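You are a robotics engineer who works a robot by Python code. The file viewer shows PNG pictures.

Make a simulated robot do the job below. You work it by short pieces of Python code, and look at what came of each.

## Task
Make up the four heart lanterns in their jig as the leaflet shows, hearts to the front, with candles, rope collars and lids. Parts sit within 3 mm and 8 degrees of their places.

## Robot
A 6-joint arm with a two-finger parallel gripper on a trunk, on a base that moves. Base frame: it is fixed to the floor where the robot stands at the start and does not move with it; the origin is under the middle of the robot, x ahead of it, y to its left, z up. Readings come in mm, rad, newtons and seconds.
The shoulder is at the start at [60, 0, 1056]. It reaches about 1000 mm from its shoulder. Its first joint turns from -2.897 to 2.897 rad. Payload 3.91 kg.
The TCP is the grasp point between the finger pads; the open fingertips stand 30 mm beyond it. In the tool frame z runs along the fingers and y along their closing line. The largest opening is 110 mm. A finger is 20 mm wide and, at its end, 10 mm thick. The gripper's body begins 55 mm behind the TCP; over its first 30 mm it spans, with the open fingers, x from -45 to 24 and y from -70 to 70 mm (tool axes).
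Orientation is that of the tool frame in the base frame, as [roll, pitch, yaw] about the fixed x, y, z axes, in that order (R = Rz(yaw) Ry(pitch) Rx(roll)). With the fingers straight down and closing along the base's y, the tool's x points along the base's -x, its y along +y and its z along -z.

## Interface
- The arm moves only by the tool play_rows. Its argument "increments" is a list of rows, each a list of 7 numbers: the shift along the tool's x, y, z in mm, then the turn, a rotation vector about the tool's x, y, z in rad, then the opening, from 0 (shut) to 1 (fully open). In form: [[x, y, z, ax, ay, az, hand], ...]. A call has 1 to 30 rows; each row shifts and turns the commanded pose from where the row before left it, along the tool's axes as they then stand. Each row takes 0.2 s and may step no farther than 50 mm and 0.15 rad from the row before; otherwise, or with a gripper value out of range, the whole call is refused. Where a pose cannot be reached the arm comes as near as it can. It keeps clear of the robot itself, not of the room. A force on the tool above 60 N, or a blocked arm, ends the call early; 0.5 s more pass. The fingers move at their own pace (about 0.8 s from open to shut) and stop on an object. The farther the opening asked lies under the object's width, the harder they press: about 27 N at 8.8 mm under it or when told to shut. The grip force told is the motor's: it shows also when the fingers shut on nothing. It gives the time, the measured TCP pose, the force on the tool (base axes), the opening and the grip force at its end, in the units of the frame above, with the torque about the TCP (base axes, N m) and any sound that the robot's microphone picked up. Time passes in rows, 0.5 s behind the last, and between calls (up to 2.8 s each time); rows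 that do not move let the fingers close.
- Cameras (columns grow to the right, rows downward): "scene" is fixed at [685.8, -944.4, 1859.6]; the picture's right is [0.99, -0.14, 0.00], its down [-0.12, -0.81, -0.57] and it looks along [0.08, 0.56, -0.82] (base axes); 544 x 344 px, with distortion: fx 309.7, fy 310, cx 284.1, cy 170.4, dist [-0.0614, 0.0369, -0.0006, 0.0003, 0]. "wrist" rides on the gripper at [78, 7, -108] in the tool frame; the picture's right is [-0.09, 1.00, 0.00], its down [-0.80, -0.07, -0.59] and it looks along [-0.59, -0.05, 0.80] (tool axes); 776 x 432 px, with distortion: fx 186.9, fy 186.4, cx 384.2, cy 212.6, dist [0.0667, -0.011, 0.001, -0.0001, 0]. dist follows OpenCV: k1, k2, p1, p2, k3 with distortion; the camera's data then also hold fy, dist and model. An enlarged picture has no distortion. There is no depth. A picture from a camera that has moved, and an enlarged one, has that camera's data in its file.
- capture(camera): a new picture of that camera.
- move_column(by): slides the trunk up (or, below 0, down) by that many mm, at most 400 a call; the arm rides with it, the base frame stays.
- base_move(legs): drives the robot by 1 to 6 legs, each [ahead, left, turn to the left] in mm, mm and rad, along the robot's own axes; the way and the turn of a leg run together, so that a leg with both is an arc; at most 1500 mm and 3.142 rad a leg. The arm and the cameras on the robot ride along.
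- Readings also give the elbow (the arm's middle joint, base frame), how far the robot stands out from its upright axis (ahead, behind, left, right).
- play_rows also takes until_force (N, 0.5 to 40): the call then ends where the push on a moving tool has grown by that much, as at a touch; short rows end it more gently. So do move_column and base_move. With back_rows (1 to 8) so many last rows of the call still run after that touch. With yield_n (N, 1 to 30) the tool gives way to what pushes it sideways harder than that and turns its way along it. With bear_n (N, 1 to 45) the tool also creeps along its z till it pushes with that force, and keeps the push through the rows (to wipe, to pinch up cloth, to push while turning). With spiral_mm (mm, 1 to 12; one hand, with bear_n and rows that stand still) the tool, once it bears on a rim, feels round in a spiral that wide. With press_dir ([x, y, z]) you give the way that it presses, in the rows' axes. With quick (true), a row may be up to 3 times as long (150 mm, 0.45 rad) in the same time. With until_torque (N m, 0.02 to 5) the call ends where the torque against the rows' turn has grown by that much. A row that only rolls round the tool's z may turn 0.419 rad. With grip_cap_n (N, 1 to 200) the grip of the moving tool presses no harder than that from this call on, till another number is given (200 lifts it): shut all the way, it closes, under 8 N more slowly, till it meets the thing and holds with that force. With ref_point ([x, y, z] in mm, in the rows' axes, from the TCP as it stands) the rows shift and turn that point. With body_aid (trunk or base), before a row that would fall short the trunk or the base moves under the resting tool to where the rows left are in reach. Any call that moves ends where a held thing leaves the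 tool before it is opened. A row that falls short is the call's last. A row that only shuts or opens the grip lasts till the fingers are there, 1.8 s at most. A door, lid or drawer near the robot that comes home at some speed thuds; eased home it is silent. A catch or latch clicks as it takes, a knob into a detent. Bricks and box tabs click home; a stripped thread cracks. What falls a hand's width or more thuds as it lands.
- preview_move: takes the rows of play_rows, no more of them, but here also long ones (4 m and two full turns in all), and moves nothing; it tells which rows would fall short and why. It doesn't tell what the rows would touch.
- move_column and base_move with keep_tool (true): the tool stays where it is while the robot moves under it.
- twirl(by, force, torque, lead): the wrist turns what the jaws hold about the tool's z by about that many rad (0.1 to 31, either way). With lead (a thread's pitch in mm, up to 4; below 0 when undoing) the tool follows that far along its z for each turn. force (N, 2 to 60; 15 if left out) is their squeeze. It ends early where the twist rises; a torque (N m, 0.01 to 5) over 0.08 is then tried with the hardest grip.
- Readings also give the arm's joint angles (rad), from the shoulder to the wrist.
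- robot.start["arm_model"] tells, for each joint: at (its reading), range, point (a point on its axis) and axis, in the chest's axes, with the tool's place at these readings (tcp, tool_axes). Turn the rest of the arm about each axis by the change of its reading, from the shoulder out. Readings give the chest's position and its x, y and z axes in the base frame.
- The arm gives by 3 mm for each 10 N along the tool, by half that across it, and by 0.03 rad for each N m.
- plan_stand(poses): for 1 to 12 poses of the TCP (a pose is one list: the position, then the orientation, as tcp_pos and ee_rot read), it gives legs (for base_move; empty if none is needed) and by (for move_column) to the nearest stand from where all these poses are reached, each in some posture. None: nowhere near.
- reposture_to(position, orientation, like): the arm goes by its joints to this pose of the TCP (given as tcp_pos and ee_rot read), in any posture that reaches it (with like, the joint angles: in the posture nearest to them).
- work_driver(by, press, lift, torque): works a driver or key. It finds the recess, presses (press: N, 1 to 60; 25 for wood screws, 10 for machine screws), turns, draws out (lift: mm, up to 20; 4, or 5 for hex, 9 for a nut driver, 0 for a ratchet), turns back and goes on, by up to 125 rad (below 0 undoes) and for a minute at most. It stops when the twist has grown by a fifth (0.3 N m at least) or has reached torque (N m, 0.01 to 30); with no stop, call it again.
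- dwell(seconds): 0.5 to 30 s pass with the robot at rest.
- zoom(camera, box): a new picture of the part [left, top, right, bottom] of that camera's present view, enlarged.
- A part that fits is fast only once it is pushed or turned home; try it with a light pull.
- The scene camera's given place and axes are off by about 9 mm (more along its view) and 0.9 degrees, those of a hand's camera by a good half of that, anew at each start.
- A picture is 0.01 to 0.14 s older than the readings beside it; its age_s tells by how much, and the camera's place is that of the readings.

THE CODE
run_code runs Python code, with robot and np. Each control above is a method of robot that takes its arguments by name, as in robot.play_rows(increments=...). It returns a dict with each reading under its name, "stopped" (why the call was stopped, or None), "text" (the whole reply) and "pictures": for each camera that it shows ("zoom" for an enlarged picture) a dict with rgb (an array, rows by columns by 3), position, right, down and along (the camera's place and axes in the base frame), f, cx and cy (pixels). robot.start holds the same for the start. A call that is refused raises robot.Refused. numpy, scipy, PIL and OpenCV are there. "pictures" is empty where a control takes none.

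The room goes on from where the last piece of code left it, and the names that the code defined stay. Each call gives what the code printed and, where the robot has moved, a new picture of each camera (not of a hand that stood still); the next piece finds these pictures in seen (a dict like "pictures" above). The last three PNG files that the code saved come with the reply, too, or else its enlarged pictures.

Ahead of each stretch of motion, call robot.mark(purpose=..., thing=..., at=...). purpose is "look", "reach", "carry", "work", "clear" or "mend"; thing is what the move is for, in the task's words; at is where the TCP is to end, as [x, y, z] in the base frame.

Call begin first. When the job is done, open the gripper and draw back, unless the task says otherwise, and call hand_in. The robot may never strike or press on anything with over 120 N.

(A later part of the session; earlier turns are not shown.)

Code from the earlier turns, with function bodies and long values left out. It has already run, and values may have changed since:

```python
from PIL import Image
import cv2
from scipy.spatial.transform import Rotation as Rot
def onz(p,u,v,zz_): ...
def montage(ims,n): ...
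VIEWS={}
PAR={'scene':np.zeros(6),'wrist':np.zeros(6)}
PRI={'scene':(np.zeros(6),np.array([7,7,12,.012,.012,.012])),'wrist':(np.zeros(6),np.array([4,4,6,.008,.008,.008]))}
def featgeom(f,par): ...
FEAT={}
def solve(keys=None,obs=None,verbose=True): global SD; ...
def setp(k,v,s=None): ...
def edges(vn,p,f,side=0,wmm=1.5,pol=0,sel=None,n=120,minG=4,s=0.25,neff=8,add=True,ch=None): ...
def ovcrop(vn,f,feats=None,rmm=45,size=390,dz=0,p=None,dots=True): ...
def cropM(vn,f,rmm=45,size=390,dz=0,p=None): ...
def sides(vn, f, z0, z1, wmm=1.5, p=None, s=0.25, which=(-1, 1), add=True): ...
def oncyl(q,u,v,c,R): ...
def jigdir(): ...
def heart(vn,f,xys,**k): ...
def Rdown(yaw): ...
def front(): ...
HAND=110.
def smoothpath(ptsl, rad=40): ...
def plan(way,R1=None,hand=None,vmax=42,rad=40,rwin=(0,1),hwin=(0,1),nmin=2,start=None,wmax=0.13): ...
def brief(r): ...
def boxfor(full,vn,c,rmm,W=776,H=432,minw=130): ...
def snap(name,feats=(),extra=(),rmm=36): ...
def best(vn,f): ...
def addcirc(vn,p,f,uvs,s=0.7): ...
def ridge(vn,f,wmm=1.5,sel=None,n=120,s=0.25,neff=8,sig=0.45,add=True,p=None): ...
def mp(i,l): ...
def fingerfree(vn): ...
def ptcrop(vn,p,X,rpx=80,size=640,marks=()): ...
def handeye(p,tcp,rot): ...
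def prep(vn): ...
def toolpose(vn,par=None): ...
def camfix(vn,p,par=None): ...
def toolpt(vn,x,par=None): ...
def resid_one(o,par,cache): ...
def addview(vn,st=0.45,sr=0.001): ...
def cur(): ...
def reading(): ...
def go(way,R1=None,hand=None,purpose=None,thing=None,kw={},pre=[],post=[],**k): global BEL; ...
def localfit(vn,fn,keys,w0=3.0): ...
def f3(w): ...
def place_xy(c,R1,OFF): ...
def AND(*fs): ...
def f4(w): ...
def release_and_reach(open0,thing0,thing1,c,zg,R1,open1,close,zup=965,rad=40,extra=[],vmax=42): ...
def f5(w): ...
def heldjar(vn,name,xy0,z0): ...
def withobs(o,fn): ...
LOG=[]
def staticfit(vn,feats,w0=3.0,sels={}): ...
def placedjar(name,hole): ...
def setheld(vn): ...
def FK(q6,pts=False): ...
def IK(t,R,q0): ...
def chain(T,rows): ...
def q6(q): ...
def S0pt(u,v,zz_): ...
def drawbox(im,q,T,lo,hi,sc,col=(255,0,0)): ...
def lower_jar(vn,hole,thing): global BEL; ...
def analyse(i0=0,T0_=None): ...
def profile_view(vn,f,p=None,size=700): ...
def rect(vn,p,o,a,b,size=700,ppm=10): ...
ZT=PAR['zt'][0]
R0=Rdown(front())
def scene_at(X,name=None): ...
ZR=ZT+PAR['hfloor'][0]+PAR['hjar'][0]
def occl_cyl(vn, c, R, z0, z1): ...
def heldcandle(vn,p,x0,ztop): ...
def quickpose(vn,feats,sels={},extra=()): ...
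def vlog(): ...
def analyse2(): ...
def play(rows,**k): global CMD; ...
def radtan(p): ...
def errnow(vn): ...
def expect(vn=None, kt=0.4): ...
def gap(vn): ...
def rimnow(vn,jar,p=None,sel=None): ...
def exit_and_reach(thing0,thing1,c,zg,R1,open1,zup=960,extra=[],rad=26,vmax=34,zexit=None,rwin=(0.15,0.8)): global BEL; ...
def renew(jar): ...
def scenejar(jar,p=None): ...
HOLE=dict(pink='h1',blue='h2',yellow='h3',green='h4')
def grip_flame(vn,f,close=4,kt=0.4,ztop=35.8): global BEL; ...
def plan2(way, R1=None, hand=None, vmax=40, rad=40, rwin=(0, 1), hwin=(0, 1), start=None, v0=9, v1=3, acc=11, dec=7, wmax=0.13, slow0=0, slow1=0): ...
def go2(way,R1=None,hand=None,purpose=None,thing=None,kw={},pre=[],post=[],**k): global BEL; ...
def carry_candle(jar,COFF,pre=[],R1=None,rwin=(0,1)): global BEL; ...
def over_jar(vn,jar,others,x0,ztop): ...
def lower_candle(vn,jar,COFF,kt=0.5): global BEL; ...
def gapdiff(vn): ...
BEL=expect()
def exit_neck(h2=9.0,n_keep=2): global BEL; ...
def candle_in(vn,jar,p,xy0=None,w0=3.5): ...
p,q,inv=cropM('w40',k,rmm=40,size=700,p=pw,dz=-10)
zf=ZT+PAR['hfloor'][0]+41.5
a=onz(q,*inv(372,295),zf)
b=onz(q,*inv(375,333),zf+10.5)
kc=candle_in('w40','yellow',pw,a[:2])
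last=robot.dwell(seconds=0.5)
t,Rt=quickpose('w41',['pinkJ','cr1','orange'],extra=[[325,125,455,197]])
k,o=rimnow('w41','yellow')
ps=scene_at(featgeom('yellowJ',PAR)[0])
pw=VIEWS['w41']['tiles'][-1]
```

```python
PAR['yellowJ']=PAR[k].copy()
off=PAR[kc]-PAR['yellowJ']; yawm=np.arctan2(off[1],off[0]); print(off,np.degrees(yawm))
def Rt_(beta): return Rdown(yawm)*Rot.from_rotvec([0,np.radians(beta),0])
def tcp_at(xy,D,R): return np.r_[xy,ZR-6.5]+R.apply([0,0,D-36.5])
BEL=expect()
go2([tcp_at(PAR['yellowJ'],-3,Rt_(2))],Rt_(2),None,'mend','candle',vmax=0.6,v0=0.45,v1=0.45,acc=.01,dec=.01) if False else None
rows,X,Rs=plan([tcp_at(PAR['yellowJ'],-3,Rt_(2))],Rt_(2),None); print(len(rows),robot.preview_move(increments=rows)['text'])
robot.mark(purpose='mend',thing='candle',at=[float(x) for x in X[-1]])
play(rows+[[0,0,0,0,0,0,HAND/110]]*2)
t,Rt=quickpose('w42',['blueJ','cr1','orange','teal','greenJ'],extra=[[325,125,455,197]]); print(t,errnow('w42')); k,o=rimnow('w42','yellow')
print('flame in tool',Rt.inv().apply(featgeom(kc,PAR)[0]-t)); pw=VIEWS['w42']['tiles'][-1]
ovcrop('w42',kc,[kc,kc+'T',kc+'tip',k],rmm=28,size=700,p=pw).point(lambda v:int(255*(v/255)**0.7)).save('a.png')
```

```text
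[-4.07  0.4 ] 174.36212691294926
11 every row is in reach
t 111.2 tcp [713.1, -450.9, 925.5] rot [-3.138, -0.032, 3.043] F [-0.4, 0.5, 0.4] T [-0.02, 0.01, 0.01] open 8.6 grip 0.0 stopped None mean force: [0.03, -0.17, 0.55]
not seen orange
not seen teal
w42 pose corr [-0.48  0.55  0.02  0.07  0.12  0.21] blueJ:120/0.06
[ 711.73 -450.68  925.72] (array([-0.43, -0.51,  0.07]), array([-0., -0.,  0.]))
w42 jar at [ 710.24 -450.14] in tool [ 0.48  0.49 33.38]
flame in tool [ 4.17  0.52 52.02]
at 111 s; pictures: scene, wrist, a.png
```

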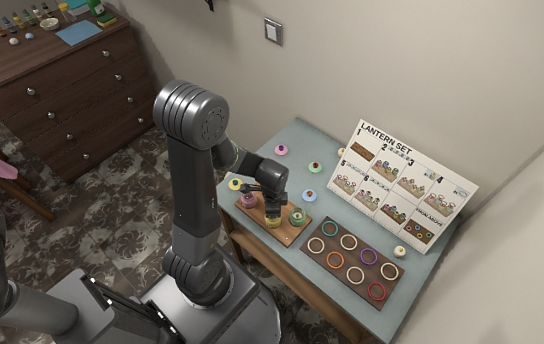

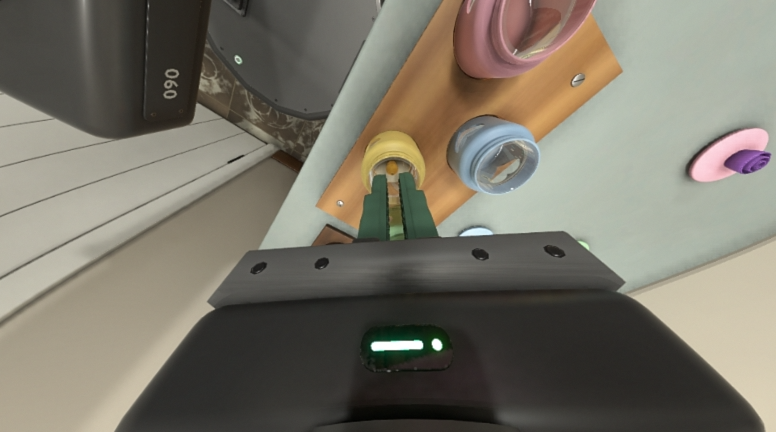

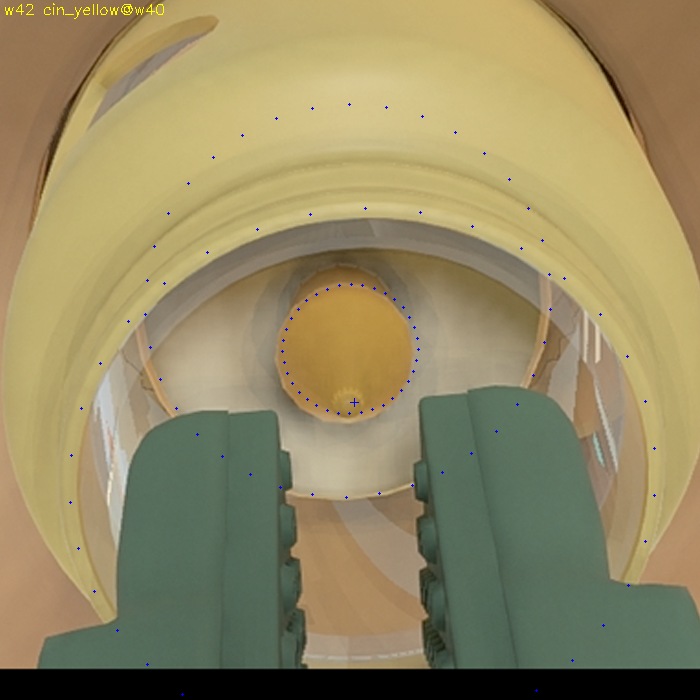

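```python
BEL=expect('w42',0.5); t,Rt=BEL
go([tcp_at(PAR[k]+[0.3,0],4.3,Rt)],None,None,'mend','candle',vmax=3,kw=dict(until_force=3),post=[12.5]*3)
t,Rt=quickpose('w43',['blueJ'],extra=[[325,140,455,212]]); print(t,errnow('w43')); k,o=rimnow('w43','yellow'); gapdiff('w43')
print('flame in tool',Rt.inv().apply(featgeom(kc,PAR)[0]-t)); pw=VIEWS['w43']['tiles'][-1]
ovcrop('w43',kc,[kc,kc+'T',kc+'tip',k],rmm=28,size=700,p=pw).point(lambda v:int(255*(v/255)**0.7)).save('a.png')
```

```text
t 113.2 tcp [710.6, -450.3, 919.2] rot [-3.138, -0.031, 3.044] F [-0.6, -0.1, -0.6] T [-0.02, -0.03, -0.02] open 12.5 grip 0.2 stopped None mean force: [-0.07, 0.53, 0.18]
   rows 7 err [-1.   -0.11  1.14] mrad [-2.04 -1.74  0.9 ]
w43 pose corr [ 0.06 -0.09 -0.18 -0.15  0.05 -0.03] blueJ:120/0.05
[ 710.56 -450.67  918.49] (array([-1.5 ,  0.05,  0.19]), array([-0., -0.,  0.]))
w43 jar at [ 709.95 -450.46] in tool [-0.18  0.21 26.12]
w43 reading 12.5 gap 12.85
flame in tool [ 3.26  0.58 44.75]
at 113 s; pictures: scene, wrist, a.png
```

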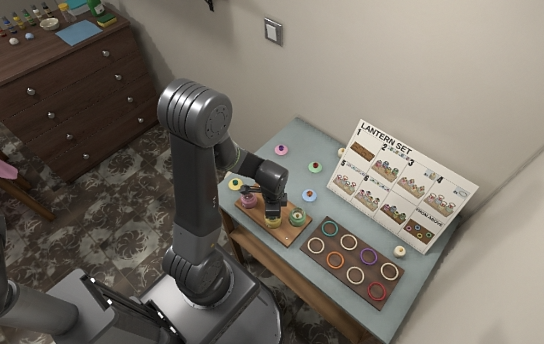

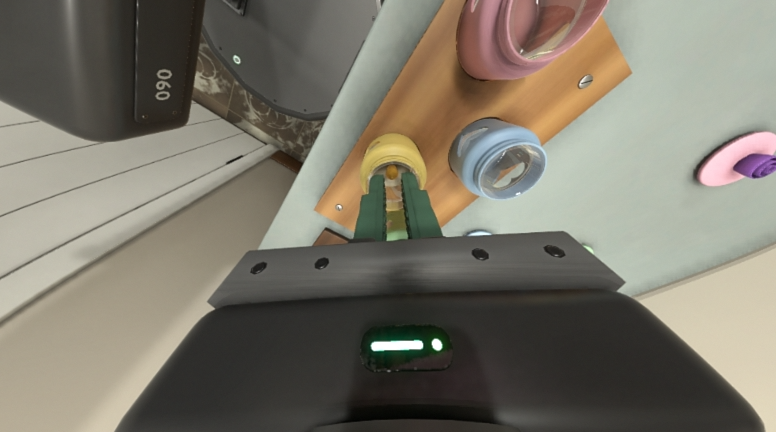

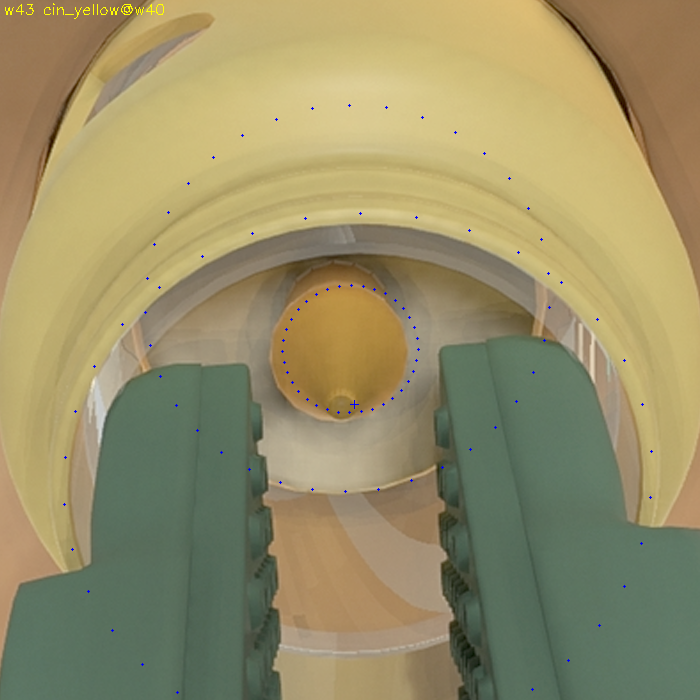

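```python
BEL=expect('w43',0.6); t,Rt=BEL
go([tcp_at(PAR[k]+[0.5,0],21.3,Rt)],None,None,'mend','candle',vmax=3.5,kw=dict(until_force=6),post=[0,0])
t,Rt=quickpose('w44',['blueJ'],extra=[[325,140,455,212]]); print(t,errnow('w44')); k,o=rimnow('w44','yellow'); gapdiff('w44')
print('flame in tool',Rt.inv().apply(featgeom(kc,PAR)[0]-t)); pw=VIEWS['w44']['tiles'][-1]
ovcrop('w44',kc,[kc,kc+'T',kc+'tip',k],rmm=28,size=700,p=pw).point(lambda v:int(255*(v/255)**0.7)).save('a.png')
```

```text
t 115.9 tcp [712.6, -450.4, 901.4] rot [-3.136, -0.031, 3.044] F [0.2, -1.1, 1.5] T [-0.07, 0.04, -0.02] open 8.8 grip 26.6 stopped None mean force: [0.45, -1.12, 1.34]
   rows 10 err [1.66 0.09 0.33] mrad [-4.2  -1.16  0.69]
w44 pose corr [-0.49  0.18 -0.14 -0.08  0.07  0.21] blueJ:120/0.06
[ 711.06 -450.57  901.85] (array([-0.52, -0.15,  0.56]), array([-0.01, -0.  ,  0.  ]))
w44 jar at [ 710.77 -450.79] in tool [-0.02 -0.19  9.48]
w44 reading 8.8 gap 9.89
flame in tool [ 4.27  0.49 28.14]
at 116 s; pictures: scene, wrist, a.png
```

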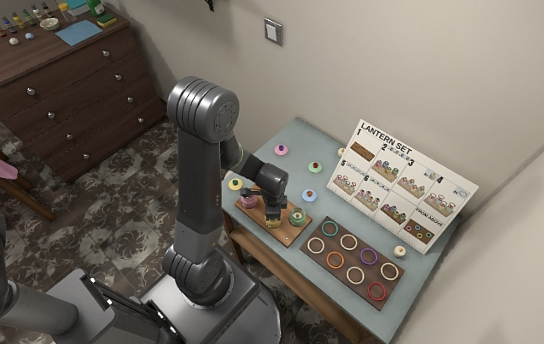

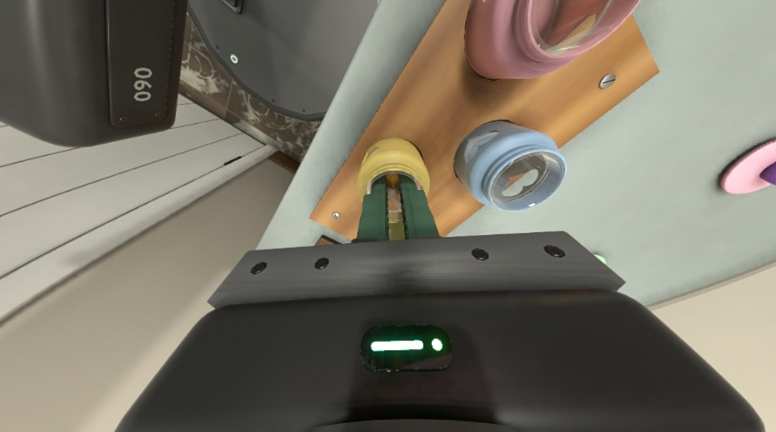

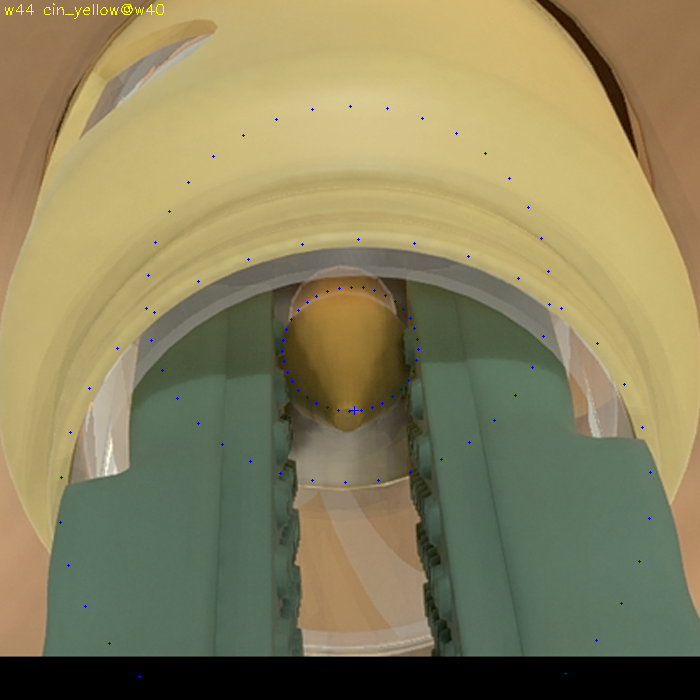

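```python
t,Rt=toolpose('w44'); p,q,inv=cropM('w44',kc,rmm=28,size=700,p=pw)
ft=onz(q,*inv(348,419),ZR-60+3.5+48.5); print('tip',ft, 'far edge shift')
CB=Rt.inv().apply(np.r_[ft[:2],ZR-60+3.5]-t); print('foot in tool',CB)
BEL=expect('w44',0.6); tb,Rb=BEL
R2=Rt_(-2.5); tgt=tcp_at(PAR['h3']+[-0.2,-0.1],21.3-3.2,R2)
print('foot then',(tgt+R2.apply(CB))-np.r_[PAR['h3'],ZR-56.5])
go([tb+[0,0,3],tgt],R2,None,'mend','candle',vmax=1.5,rad=1.5,rwin=(0.3,1),post=[0])
t,Rt=quickpose('w45',['blueJ'],extra=[[325,140,455,212]]); print(t,errnow('w45')); k,o=rimnow('w45','yellow')
foot=t+Rt.apply(CB); print('foot from pocket',foot-np.r_[PAR['h3'],ZR-56.5],'from jar',foot[:2]-PAR[k])
montage([Image.fromarray(gap(v)['rgb']).crop((200,100,620,436)).resize((840,672),Image.BICUBIC).point(lambda v:int(255*(v/255)**0.6)) for v in ('w44','w45')],2).save('a.png')
```

```text
tip [ 706.67 -450.31  884.37] far edge shift
foot in tool [ 2.37  0.22 66.08]
foot then [-0.46  0.15  2.26]
t 117.0 tcp [709.2, -450.6, 905.5] rot [3.139, 0.047, 3.046] F [0.6, 0.3, 0.3] T [0.01, 0.03, 0.0] open 8.8 grip 27.0 stopped None
   rows 5 err [-1.21 -0.39  1.24] mrad [ 2.25 -3.6   2.92]
w45 pose corr [-0.32  0.43 -0.16 -0.1   0.1   0.15] blueJ:118/0.09
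[ 709.22 -450.63  905.49] (array([-1.58,  0.38,  1.06]), array([-0.  , -0.01,  0.  ]))
w45 jar at [ 710.6  -451.04] in tool [-0.79 -0.32 13.17]
foot from pocket [-1.38 -0.07  3.5 ] from jar [-0.58  0.78]
at 117 s; pictures: scene, wrist, a.png
```

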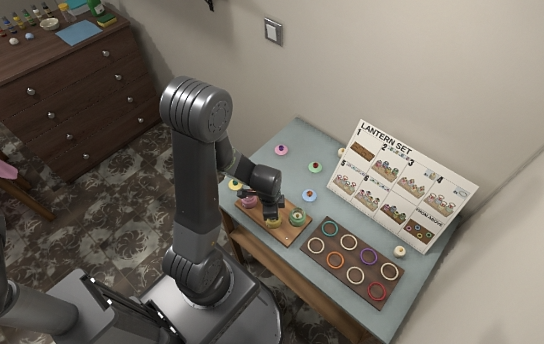

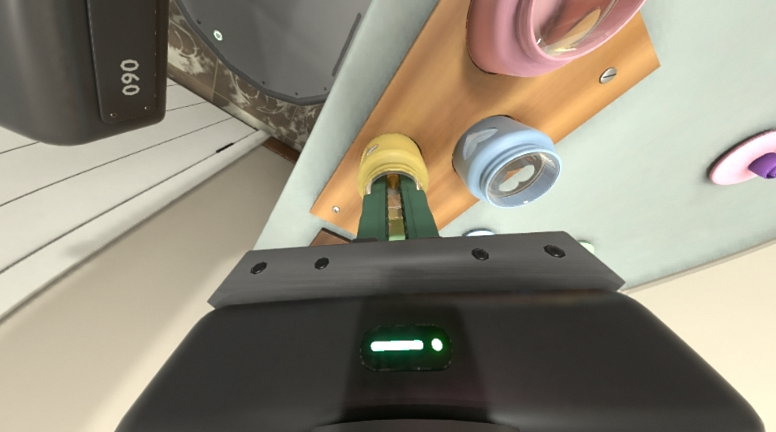

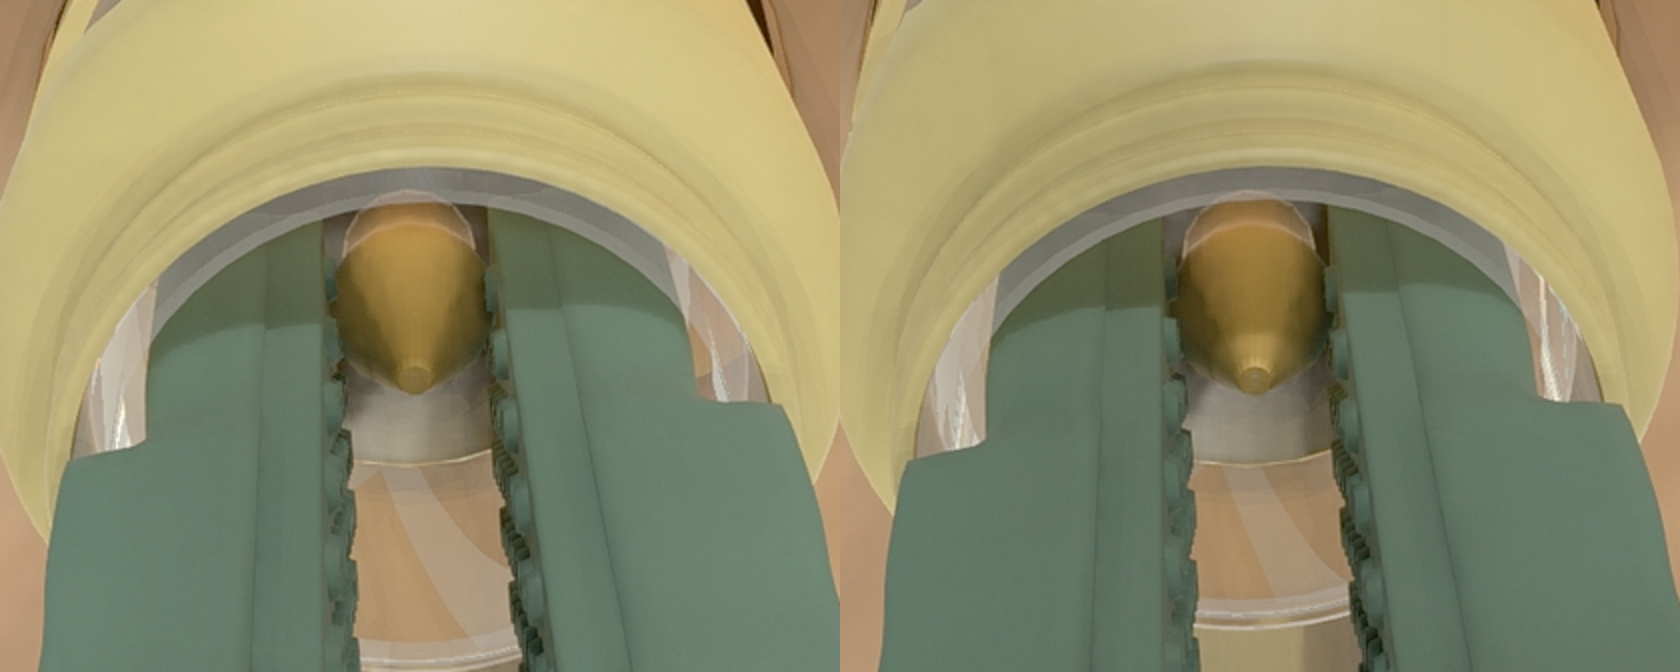

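```python
BEL=expect('w45',0.5); tb,Rb=BEL; foot=tb+Rb.apply(CB); d=np.r_[PAR['h3'],ZR-56.5+1.2]-foot; print(d)
go([tb+d*[0.8,0.8,1]],None,None,'mend','candle',vmax=0.8,post=[0,0])
t,Rt=quickpose('w46',['blueJ'],extra=[[325,140,455,212]]); print(t,errnow('w46')); k,o=rimnow('w46','yellow')
foot=t+Rt.apply(CB); print('foot from pocket',foot-np.r_[PAR['h3'],ZR-56.5],'from jar',foot[:2]-PAR[k])
```

```text
[ 0.66 -0.47 -1.14]
t 117.9 tcp [711.9, -451.1, 903.6] rot [3.139, 0.047, 3.045] F [0.0, 1.2, -0.3] T [-0.01, -0.02, -0.02] open 8.8 grip 27.0 stopped None mean force: [-0.09, 0.2, 0.02]
   rows 4 err [ 1.26 -0.61  0.41] mrad [-1.08 -2.04  0.85]
w46 pose corr [-0.71 -0.02 -0.55 -0.27  0.1   0.3 ] blueJ:119/0.06
[ 710.92 -451.68  903.65] (array([-1.13, -0.9 ,  0.36]), array([-0.  , -0.01,  0.  ]))
w46 jar at [ 710.92 -451.02] in tool [ 0.6   0.62 11.26]
foot from pocket [ 0.32 -1.11  1.66] from jar [ 0.81 -0.28]
at 118 s; pictures: scene, wrist, a.png
```

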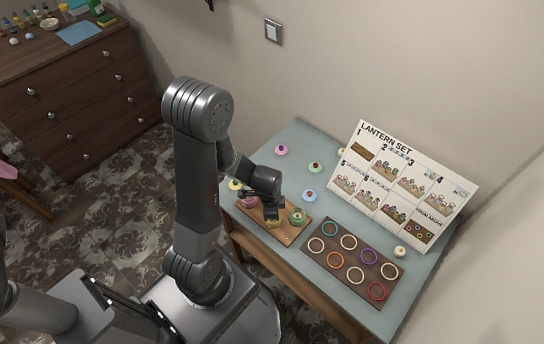

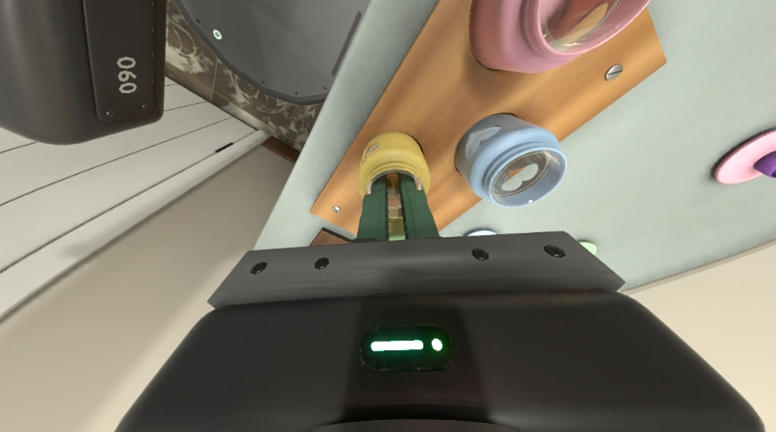

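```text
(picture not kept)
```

```python
play([[0,0,0,0,0,0,12.0/110]]*4)
t,Rt=quickpose('w47',['blueJ'],extra=[[325,140,455,212]]); print(t,errnow('w47')); k,o=rimnow('w47','yellow'); gapdiff('w47')
montage([Image.fromarray(gap(v)['rgb']).crop((200,100,620,436)).resize((840,672),Image.BICUBIC).point(lambda v:int(255*(v/255)**0.6)) for v in ('w46','w47')],2).save('a.png')
```

```text
t 118.9 tcp [709.9, -452.5, 904.3] rot [3.137, 0.045, 3.045] F [-0.9, 1.1, -0.4] T [0.01, 0.0, 0.01] open 12.0 grip 0.1 stopped None mean force: [0.01, 0.12, -0.05]
w47 pose corr [-0.36 -0.14 -0.73 -0.42  0.13  0.15] blueJ:119/0.10
[ 709.7  -452.23  903.7 ] (array([-2.42, -0.52,  0.41]), array([ 0., -0.,  0.]))
w47 jar at [ 710.79 -451.94] in tool [-0.54  0.35 11.36]
w47 reading 12.0 gap 12.67
at 119 s; pictures: scene, wrist, a.png
```

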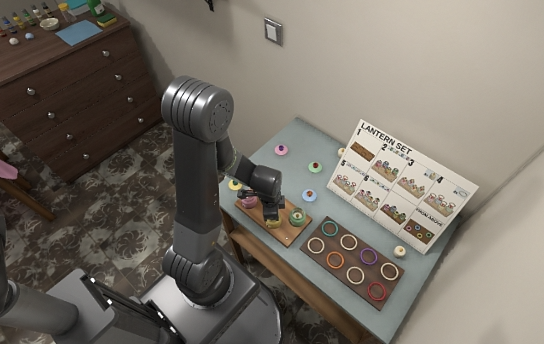

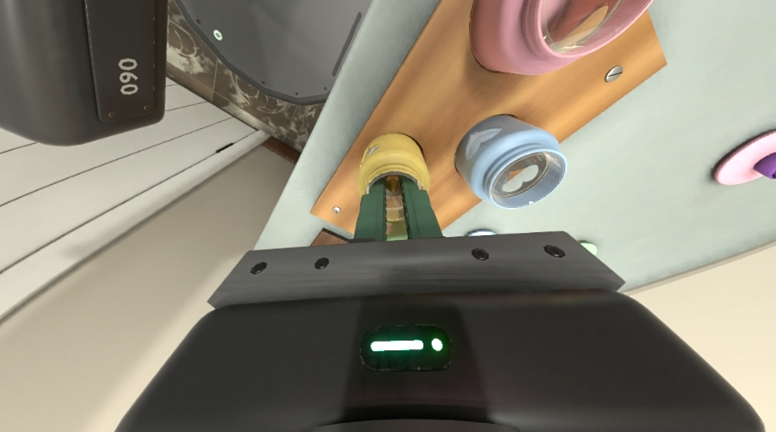

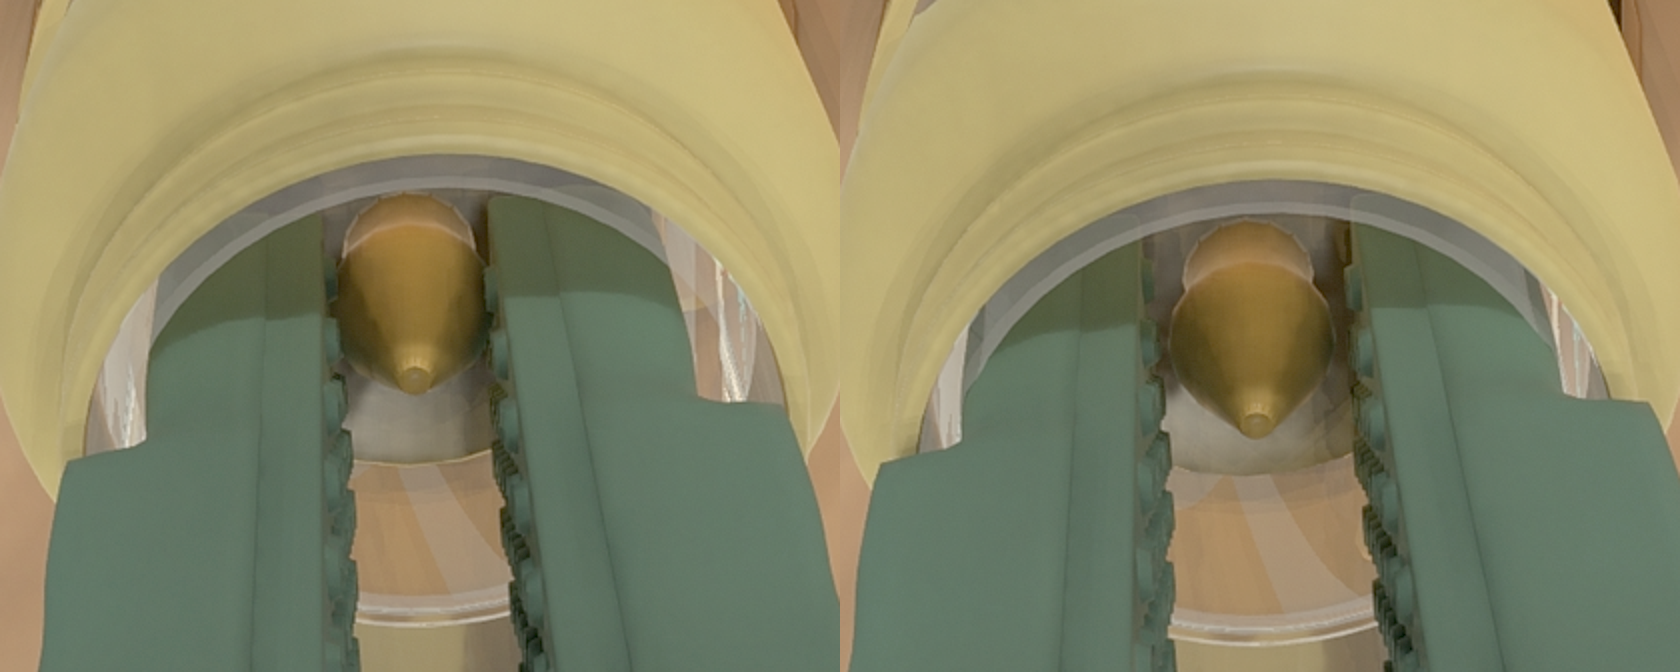

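```python
def tipxy(vn,p,uv): return onz(camfix(vn,p),*uv,ZR-60+3.5+48.5)[:2]
c_=tipxy('w47',gap('w47'),(407.75,313.25)); print('candle from jar',c_-PAR[k],'from pocket',c_-PAR['h3'])
BEL=expect('w47',0.4); R2=Rt_(0)
go([tcp_at(PAR['h3']+[-0.2,-0.3],12,R2)],R2,None,'clear','candle',vmax=2,rwin=(0,0.6))
t,Rt=quickpose('w48',['blueJ'],extra=[[325,140,455,212]]); print(t,errnow('w48')); k,o=rimnow('w48','yellow')
ps=scene_at(featgeom('yellowJ',PAR)[0])
montage([Image.fromarray(gap('w48')['rgb']).crop((200,50,620,386)).resize((840,672),Image.BICUBIC).point(lambda v:int(255*(v/255)**0.6)),ovcrop('S0',k,[k,'h3'],rmm=50,size=672,p=ps,dz=-20)],2).save('a.png')
```

```text
candle from jar [ 0.29 -0.62] from pocket [-0.33 -2.37]
t 120.4 tcp [711.4, -449.4, 912.1] rot [-3.138, 0.004, 3.043] F [-0.4, -0.3, -0.1] T [-0.01, 0.01, 0.03] open 12.1 grip 0.1 stopped None
   rows 6 err [0.19 1.09 1.73] mrad [-3.97 -3.63 -0.2 ]
w48 pose corr [-0.12 -0.69 -0.68 -0.41  0.07  0.03] blueJ:117/0.06
[ 710.78 -450.32  911.84] (array([-0.93,  0.22,  1.27]), array([-0.  , -0.01,  0.  ]))
w48 jar at [ 711.   -450.51] in tool [-0.16 -0.09 19.47]
at 120 s; pictures: scene, wrist, a.png
```

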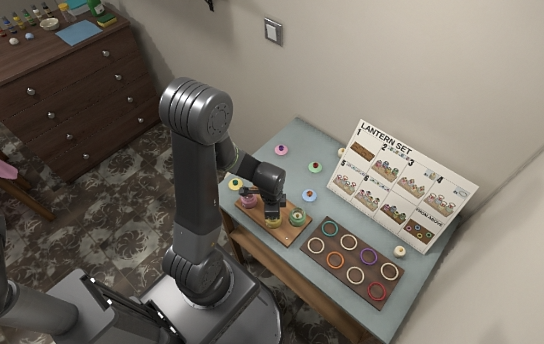

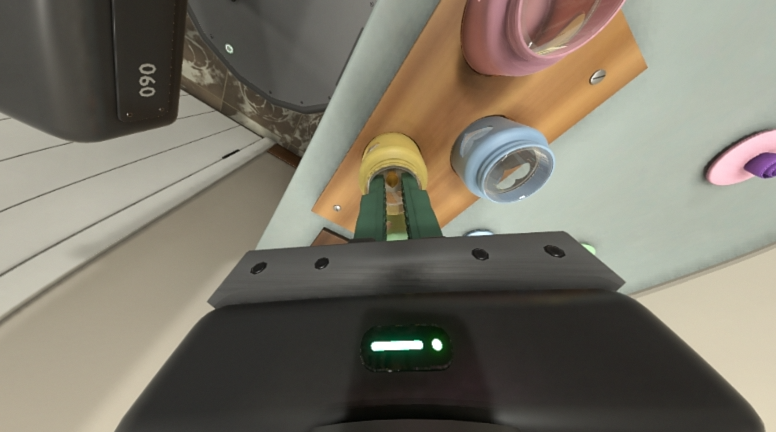

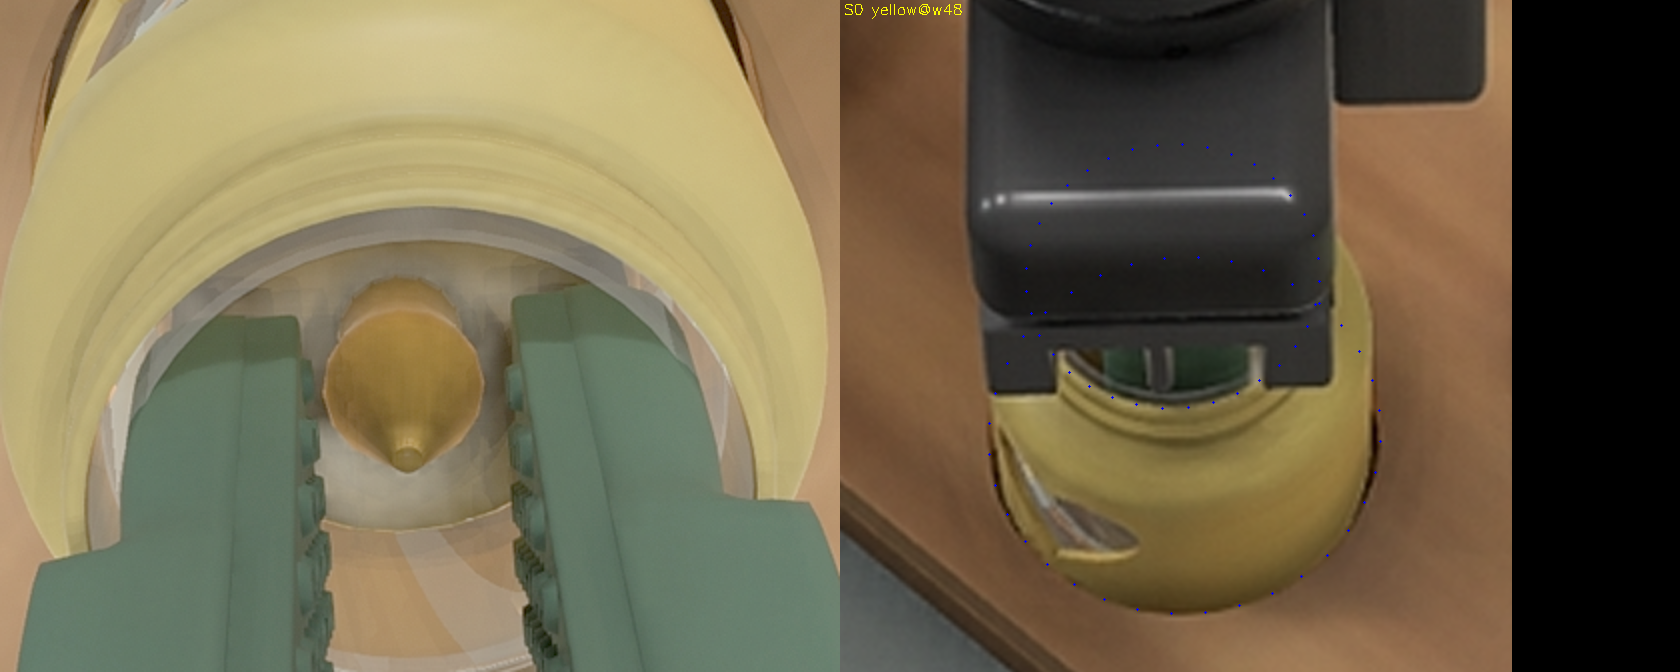

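```python
c_=tipxy('w48',gap('w48'),(200+408/2-.25,50+460/2-.25)); print('candle from jar',c_-PAR[k],'from pocket',c_-PAR['h3'])
def exit_neck(step=3.2):
    global BEL
    BEL=expect(); t,Rt=BEL; zexit=ZR+34; n=int(np.ceil((zexit-t[2])/step)); dz=(zexit-t[2])/n
    robot.mark(purpose='clear',thing='candle',at=[float(t[0]),float(t[1]),float(zexit)])
    play([[float(x) for x in Rt.inv().apply([0,0,dz])]+[0,0,0,HAND/110] for i in range(n)]); BEL=expect()
exit_neck()
def check_candle(vn,jar,feats):
    t,Rt=quickpose(vn,feats,extra=[[325,125,455,197]]); k,o=rimnow(vn,jar); PAR[jar+'J']=PAR[k].copy(); PRI[jar+'J']=(PAR[k].copy(),np.array([1.,1.]))
    pw=VIEWS[vn]['tiles'][-1]; kc=candle_in(vn,jar,pw); VIEWS[vn]['by'][kc]=pw
    # flame by colour
    q=camfix(vn,pw); hsv=cv2.cvtColor(pw['rgb'],cv2.COLOR_RGB2HSV).astype(float); ff=fingerfree(vn)
    for w in (3.5,1.5,1.0):
        o=edges(vn,pw,kc,0,w,-1,sel=AND(ff,lambda fa,uv,X:-0.55<fa<0.75),add=False,ch=lambda pr:pr[:,0]-pr[:,2]*1.4,minG=1.5)
        if o: solve([kc],[o])
    print('candle from jar',PAR[kc]-PAR[k],'from pocket',PAR[kc]-PAR[HOLE[jar]],'jar from pocket',PAR[k]-PAR[HOLE[jar]])
    ps=scene_at(featgeom(k,PAR)[0])
    montage([ovcrop(vn,kc,[kc,kc+'T',kc+'tip',k],rmm=28,size=700,p=pw).point(lambda v:int(255*(v/255)**0.7)),ovcrop('S0',kc,[kc,kc+'tip',k,HOLE[jar]],rmm=45,size=700,p=ps).point(lambda v:int(255*(v/255)**0.7))],2).save('a.png')
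check_candle('w49','yellow',['blueJ'])
```

```text
candle from jar [-0.05 -0.43] from pocket [-0.45 -0.75]
t 122.0 tcp [710.1, -450.0, 928.2] rot [-3.138, 0.006, 3.043] F [-0.6, 1.1, 0.0] T [0.0, -0.04, -0.01] open 12.1 grip 0.1 stopped None
w49 pose corr [-0.03 -0.06  0.13  0.04  0.    0.01] blueJ:120/0.07
w49 jar at [ 711.23 -450.58] in tool [-0.52  0.01 35.35]
candle from jar [-0.27 -0.36] from pocket [-0.44 -0.75] jar from pocket [-0.17 -0.39]
at 122 s; pictures: scene, wrist, a.png
```

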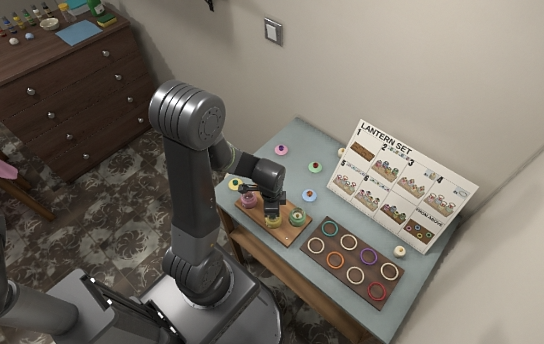

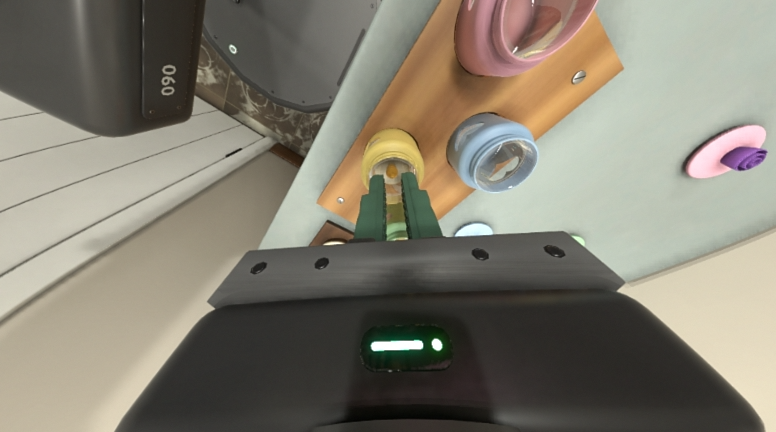

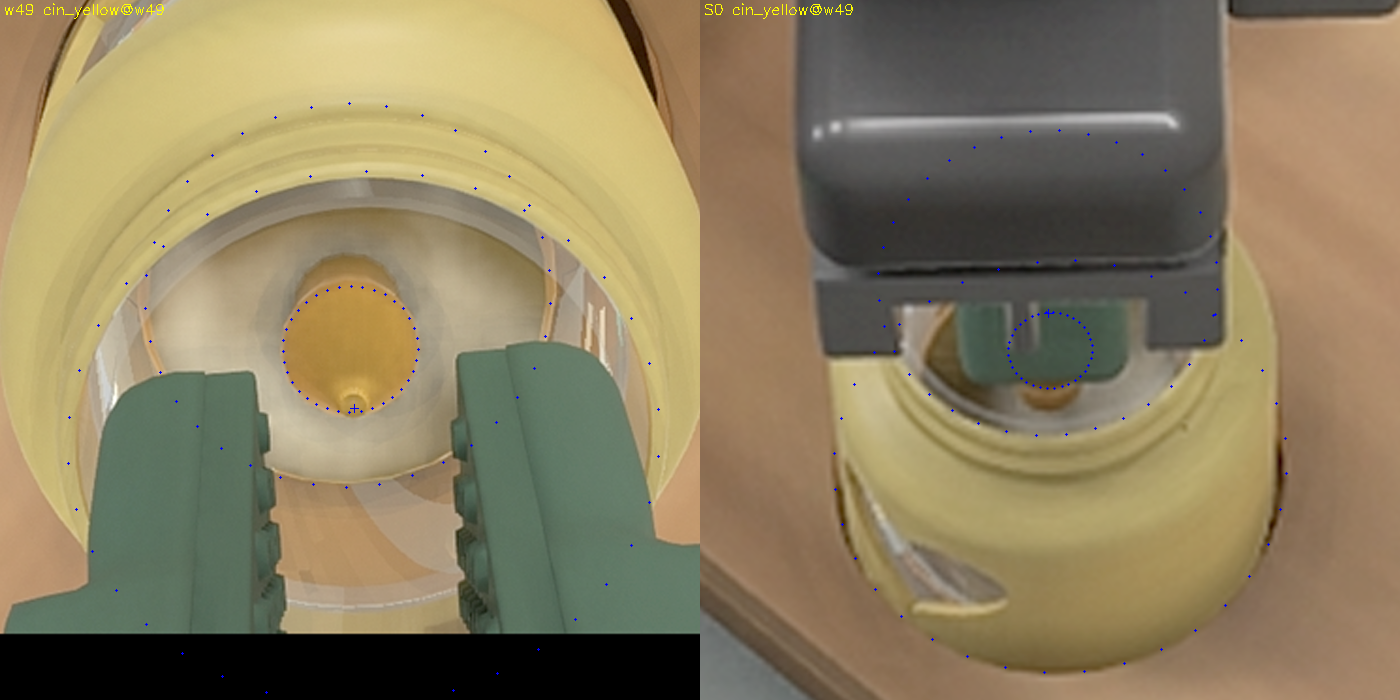

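```python
def hop(thing,c,zg,R1,open1,zup=955,extra=[],rad=26,vmax=40,rwin=(0.08,0.85),hwin=(0.1,0.6),slow1=3,purpose='reach',post=[]):
    global BEL
    BEL=expect(); t,Rt=BEL
    go2([np.r_[t[:2],zup]]+list(extra)+[np.r_[c,zup],np.r_[c,zg]],R1,open1,purpose,thing,vmax=vmax,rad=rad,rwin=rwin,hwin=hwin,slow1=slow1,post=post)
hop('candle',PAR['c4'],ZT+65+13,R0,30,zup=950)
snap('w50',['c4','cr4','cr2','purple'])
staticfit('w50',['c4','cr4','cr2','purple']); solve(['v_w50','c4','cr4','purple','cr2'])
t,Rt=toolpose('w50'); print('c4 in tool',Rt.inv().apply(featgeom('c4',PAR)[0]-t),t,errnow('w50'))
ovcrop('w50','c4',rmm=30,size=600).save('a.png')
```

```text
t 126.7 tcp [1126.2, -618.1, 900.6] rot [3.141, 0.002, -2.405] F [-0.1, 0.1, -0.4] T [0.01, 0.0, 0.01] open 29.2 grip 0.0 stopped None
   rows 18 err [1.47 0.08 2.7 ] mrad [ 1.78 -1.08  0.1 ]
w50 pose corr [ 0.82 -0.36 -0.16 -0.39 -0.53  0.23] c4:96/0.11 cr4:93/0.07 cr4:106/0.12 cr2:67/0.11 cr2:68/0.17 purple:77/0.13 purple:81/0.15
c4 in tool [ 1.15  1.02 52.41] [1126.22 -618.23  901.62] (array([ 1.17, -0.37,  3.42]), array([ 0., -0.,  0.]))
at 127 s; pictures: scene, wrist, a.png
```

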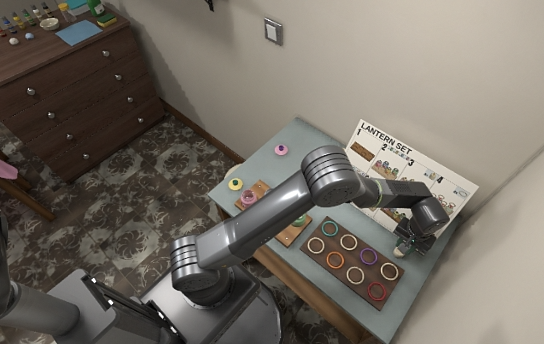

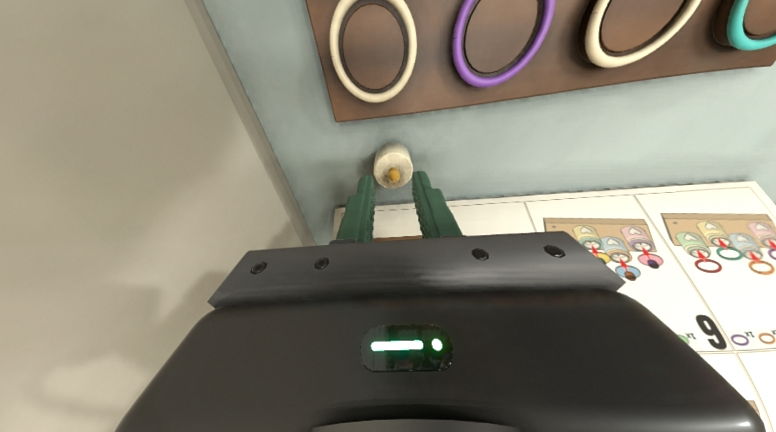

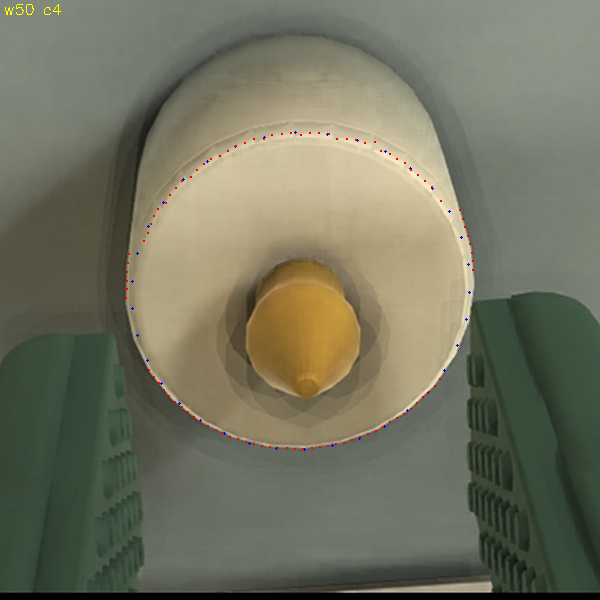

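```python
def to_flame(vn,f,ztop=35.3,kt=0.4,kz=0.0):
    global BEL
    BEL=expect(vn,kt); BEL=(BEL[0]+[0,0,kz*errnow(vn)[0][2]],BEL[1]); t,Rt=BEL; tip=t+Rt.apply([0,0,27]); d=np.r_[(PAR[f]-tip[:2]),ZT+29.3+ztop-t[2]]; print(d)
    go([t+d],None,22,'reach','candle',vmax=4)
to_flame('w50','c4',kz=0.3)
snap('w51',['c4','cr4','purple']); staticfit('w51',['c4','cr4','purple'])
t,Rt=toolpose('w51'); a=Rt.inv().apply(featgeom('c4',PAR)[0]-t); print('c4 in tool',a,t,errnow('w51')); Image.new('RGB',(8,8)).save('a.png')
```

```text
[ -0.11  -0.15 -14.98]
t 129.0 tcp [1125.6, -618.2, 885.7] rot [-3.14, 0.002, -2.405] F [-0.3, 0.0, 1.2] T [0.02, 0.0, 0.02] open 22.6 grip 0.1 stopped None
   rows 7 err [0.83 0.02 1.2 ] mrad [-0.41 -1.22 -0.06]
w51 pose corr [ 0.38 -0.02 -1.25  0.01 -0.7   0.14] c4:63/0.08 cr4:88/0.05 cr4:97/0.05 purple:73/0.13 purple:77/0.15
c4 in tool [ 0.13 -0.12 35.62] [1124.7  -618.04  884.83] (array([-0.2 ,  0.04,  1.61]), array([ 0., -0., -0.]))
at 129 s; pictures: scene, wrist, a.png
```

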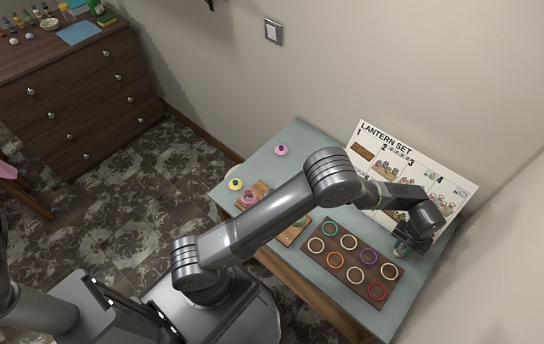

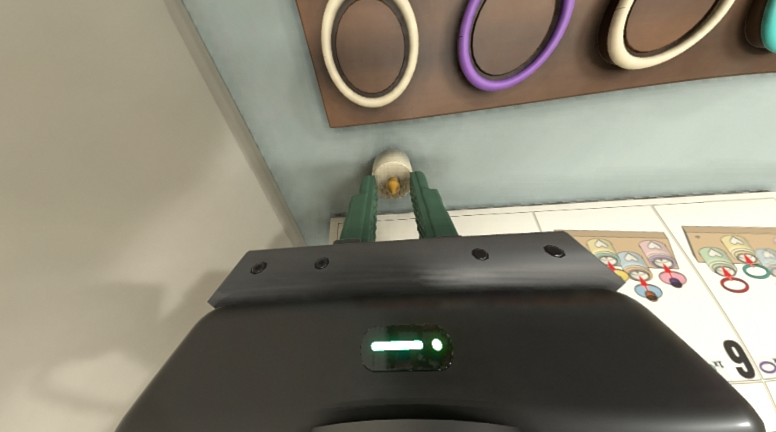

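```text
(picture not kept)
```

```python
play([[0,0,0,0,0,0,0]])
snap('w52',['c4','cr4','purple']); staticfit('w52',['cr4','purple'])
t,Rt=toolpose('w52'); a=Rt.inv().apply(featgeom('c4',PAR)[0]-t); print('c4 in tool',a,t,errnow('w52'))
kT,kB,a,b,o=heldcandle('w52',best('w52','c4'),a[0],a[2]); withobs(o,lambda:ovcrop('w52',kT,[kT,kB],30,size=600)).save('a.png')
```

```text
t 129.6 tcp [1126.1, -618.1, 886.2] rot [3.141, 0.0, -2.405] F [-0.6, -0.5, 0.0] T [0.0, 0.02, -0.01] open 9.5 grip 26.8 stopped None mean force: [0.37, 0.07, -0.17]
w52 pose corr [-0.61 -0.4  -0.63 -0.13 -0.19 -0.06] cr4:88/0.05 cr4:96/0.06 purple:73/0.13 purple:76/0.11
c4 in tool [ 0.69  0.1  36.34] [1125.35 -617.83  885.55] (array([0.45, 0.22, 2.33]), array([ 0., -0.,  0.]))
w52 top in tool [ 0.69  0.   36.34] foot in tool [ 0.66  0.04 64.44]
at 130 s; pictures: scene, wrist, a.png
```

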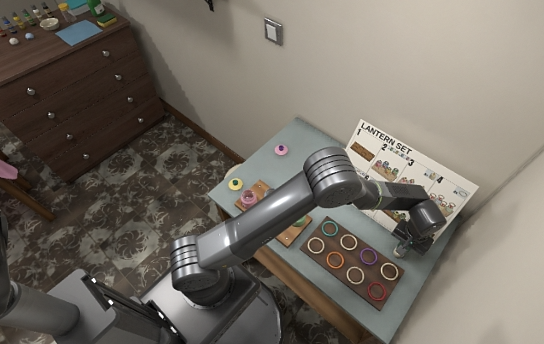

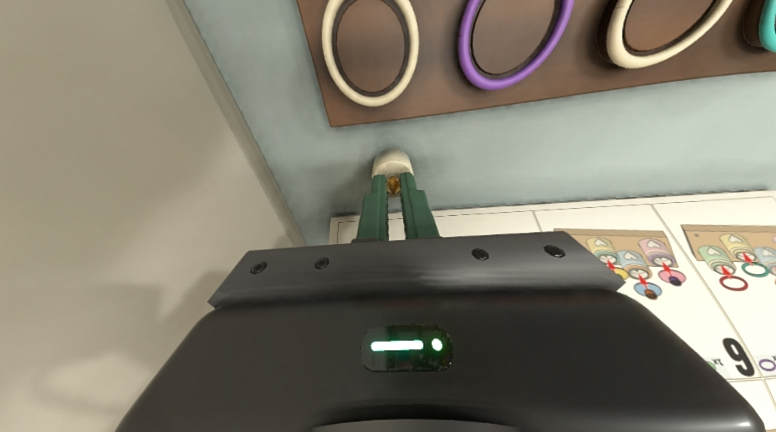

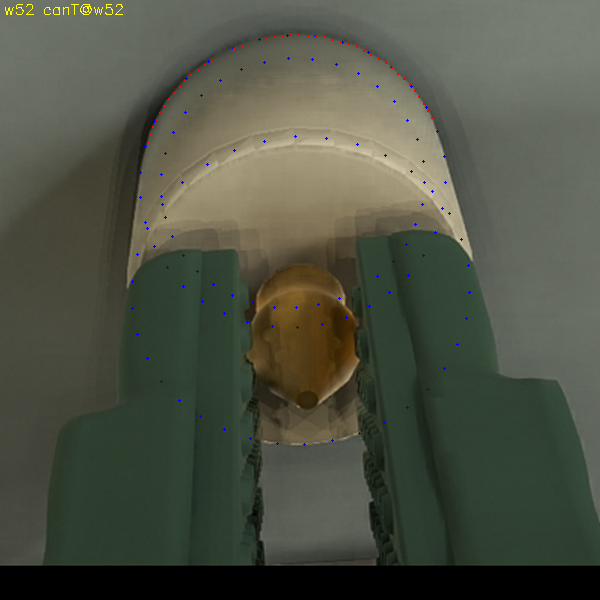

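```python
COFF=np.array([0.4,0,65.6])
carry_candle('blue',COFF)
over_jar('w53','blue',['pinkJ','yellowJ','greenJ','cr1'],0.69,36.34)
```

```text
t 134.6 tcp [714.9, -364.6, 966.4] rot [-3.14, 0.0, -2.405] F [-0.6, -0.5, -1.1] T [-0.02, -0.02, 0.0] open 9.5 grip 27.0 stopped None
   rows 20 err [-1.22 -0.14  2.43] mrad [-1.18 -1.07  0.1 ]
w53 pose corr [-0.15 -0.6  -0.03  0.08  0.24  0.01] blueJ:65/0.10 pinkJ:119/0.03 yellowJ:120/0.06 greenJ:120/0.08 cr1:120/0.10 cr1:120/0.15
w53 top in tool [ 0.69 -0.   36.34] foot in tool [ 0.73  0.04 64.44]
rim in tool [-1.14 -0.33 73.77] [ 714.64 -365.19  966.14] (array([-1.76,  0.98,  1.87]), array([-0., -0.,  0.])) jar from pocket [0.3  0.59]
at 135 s; pictures: scene, wrist, a.png
```

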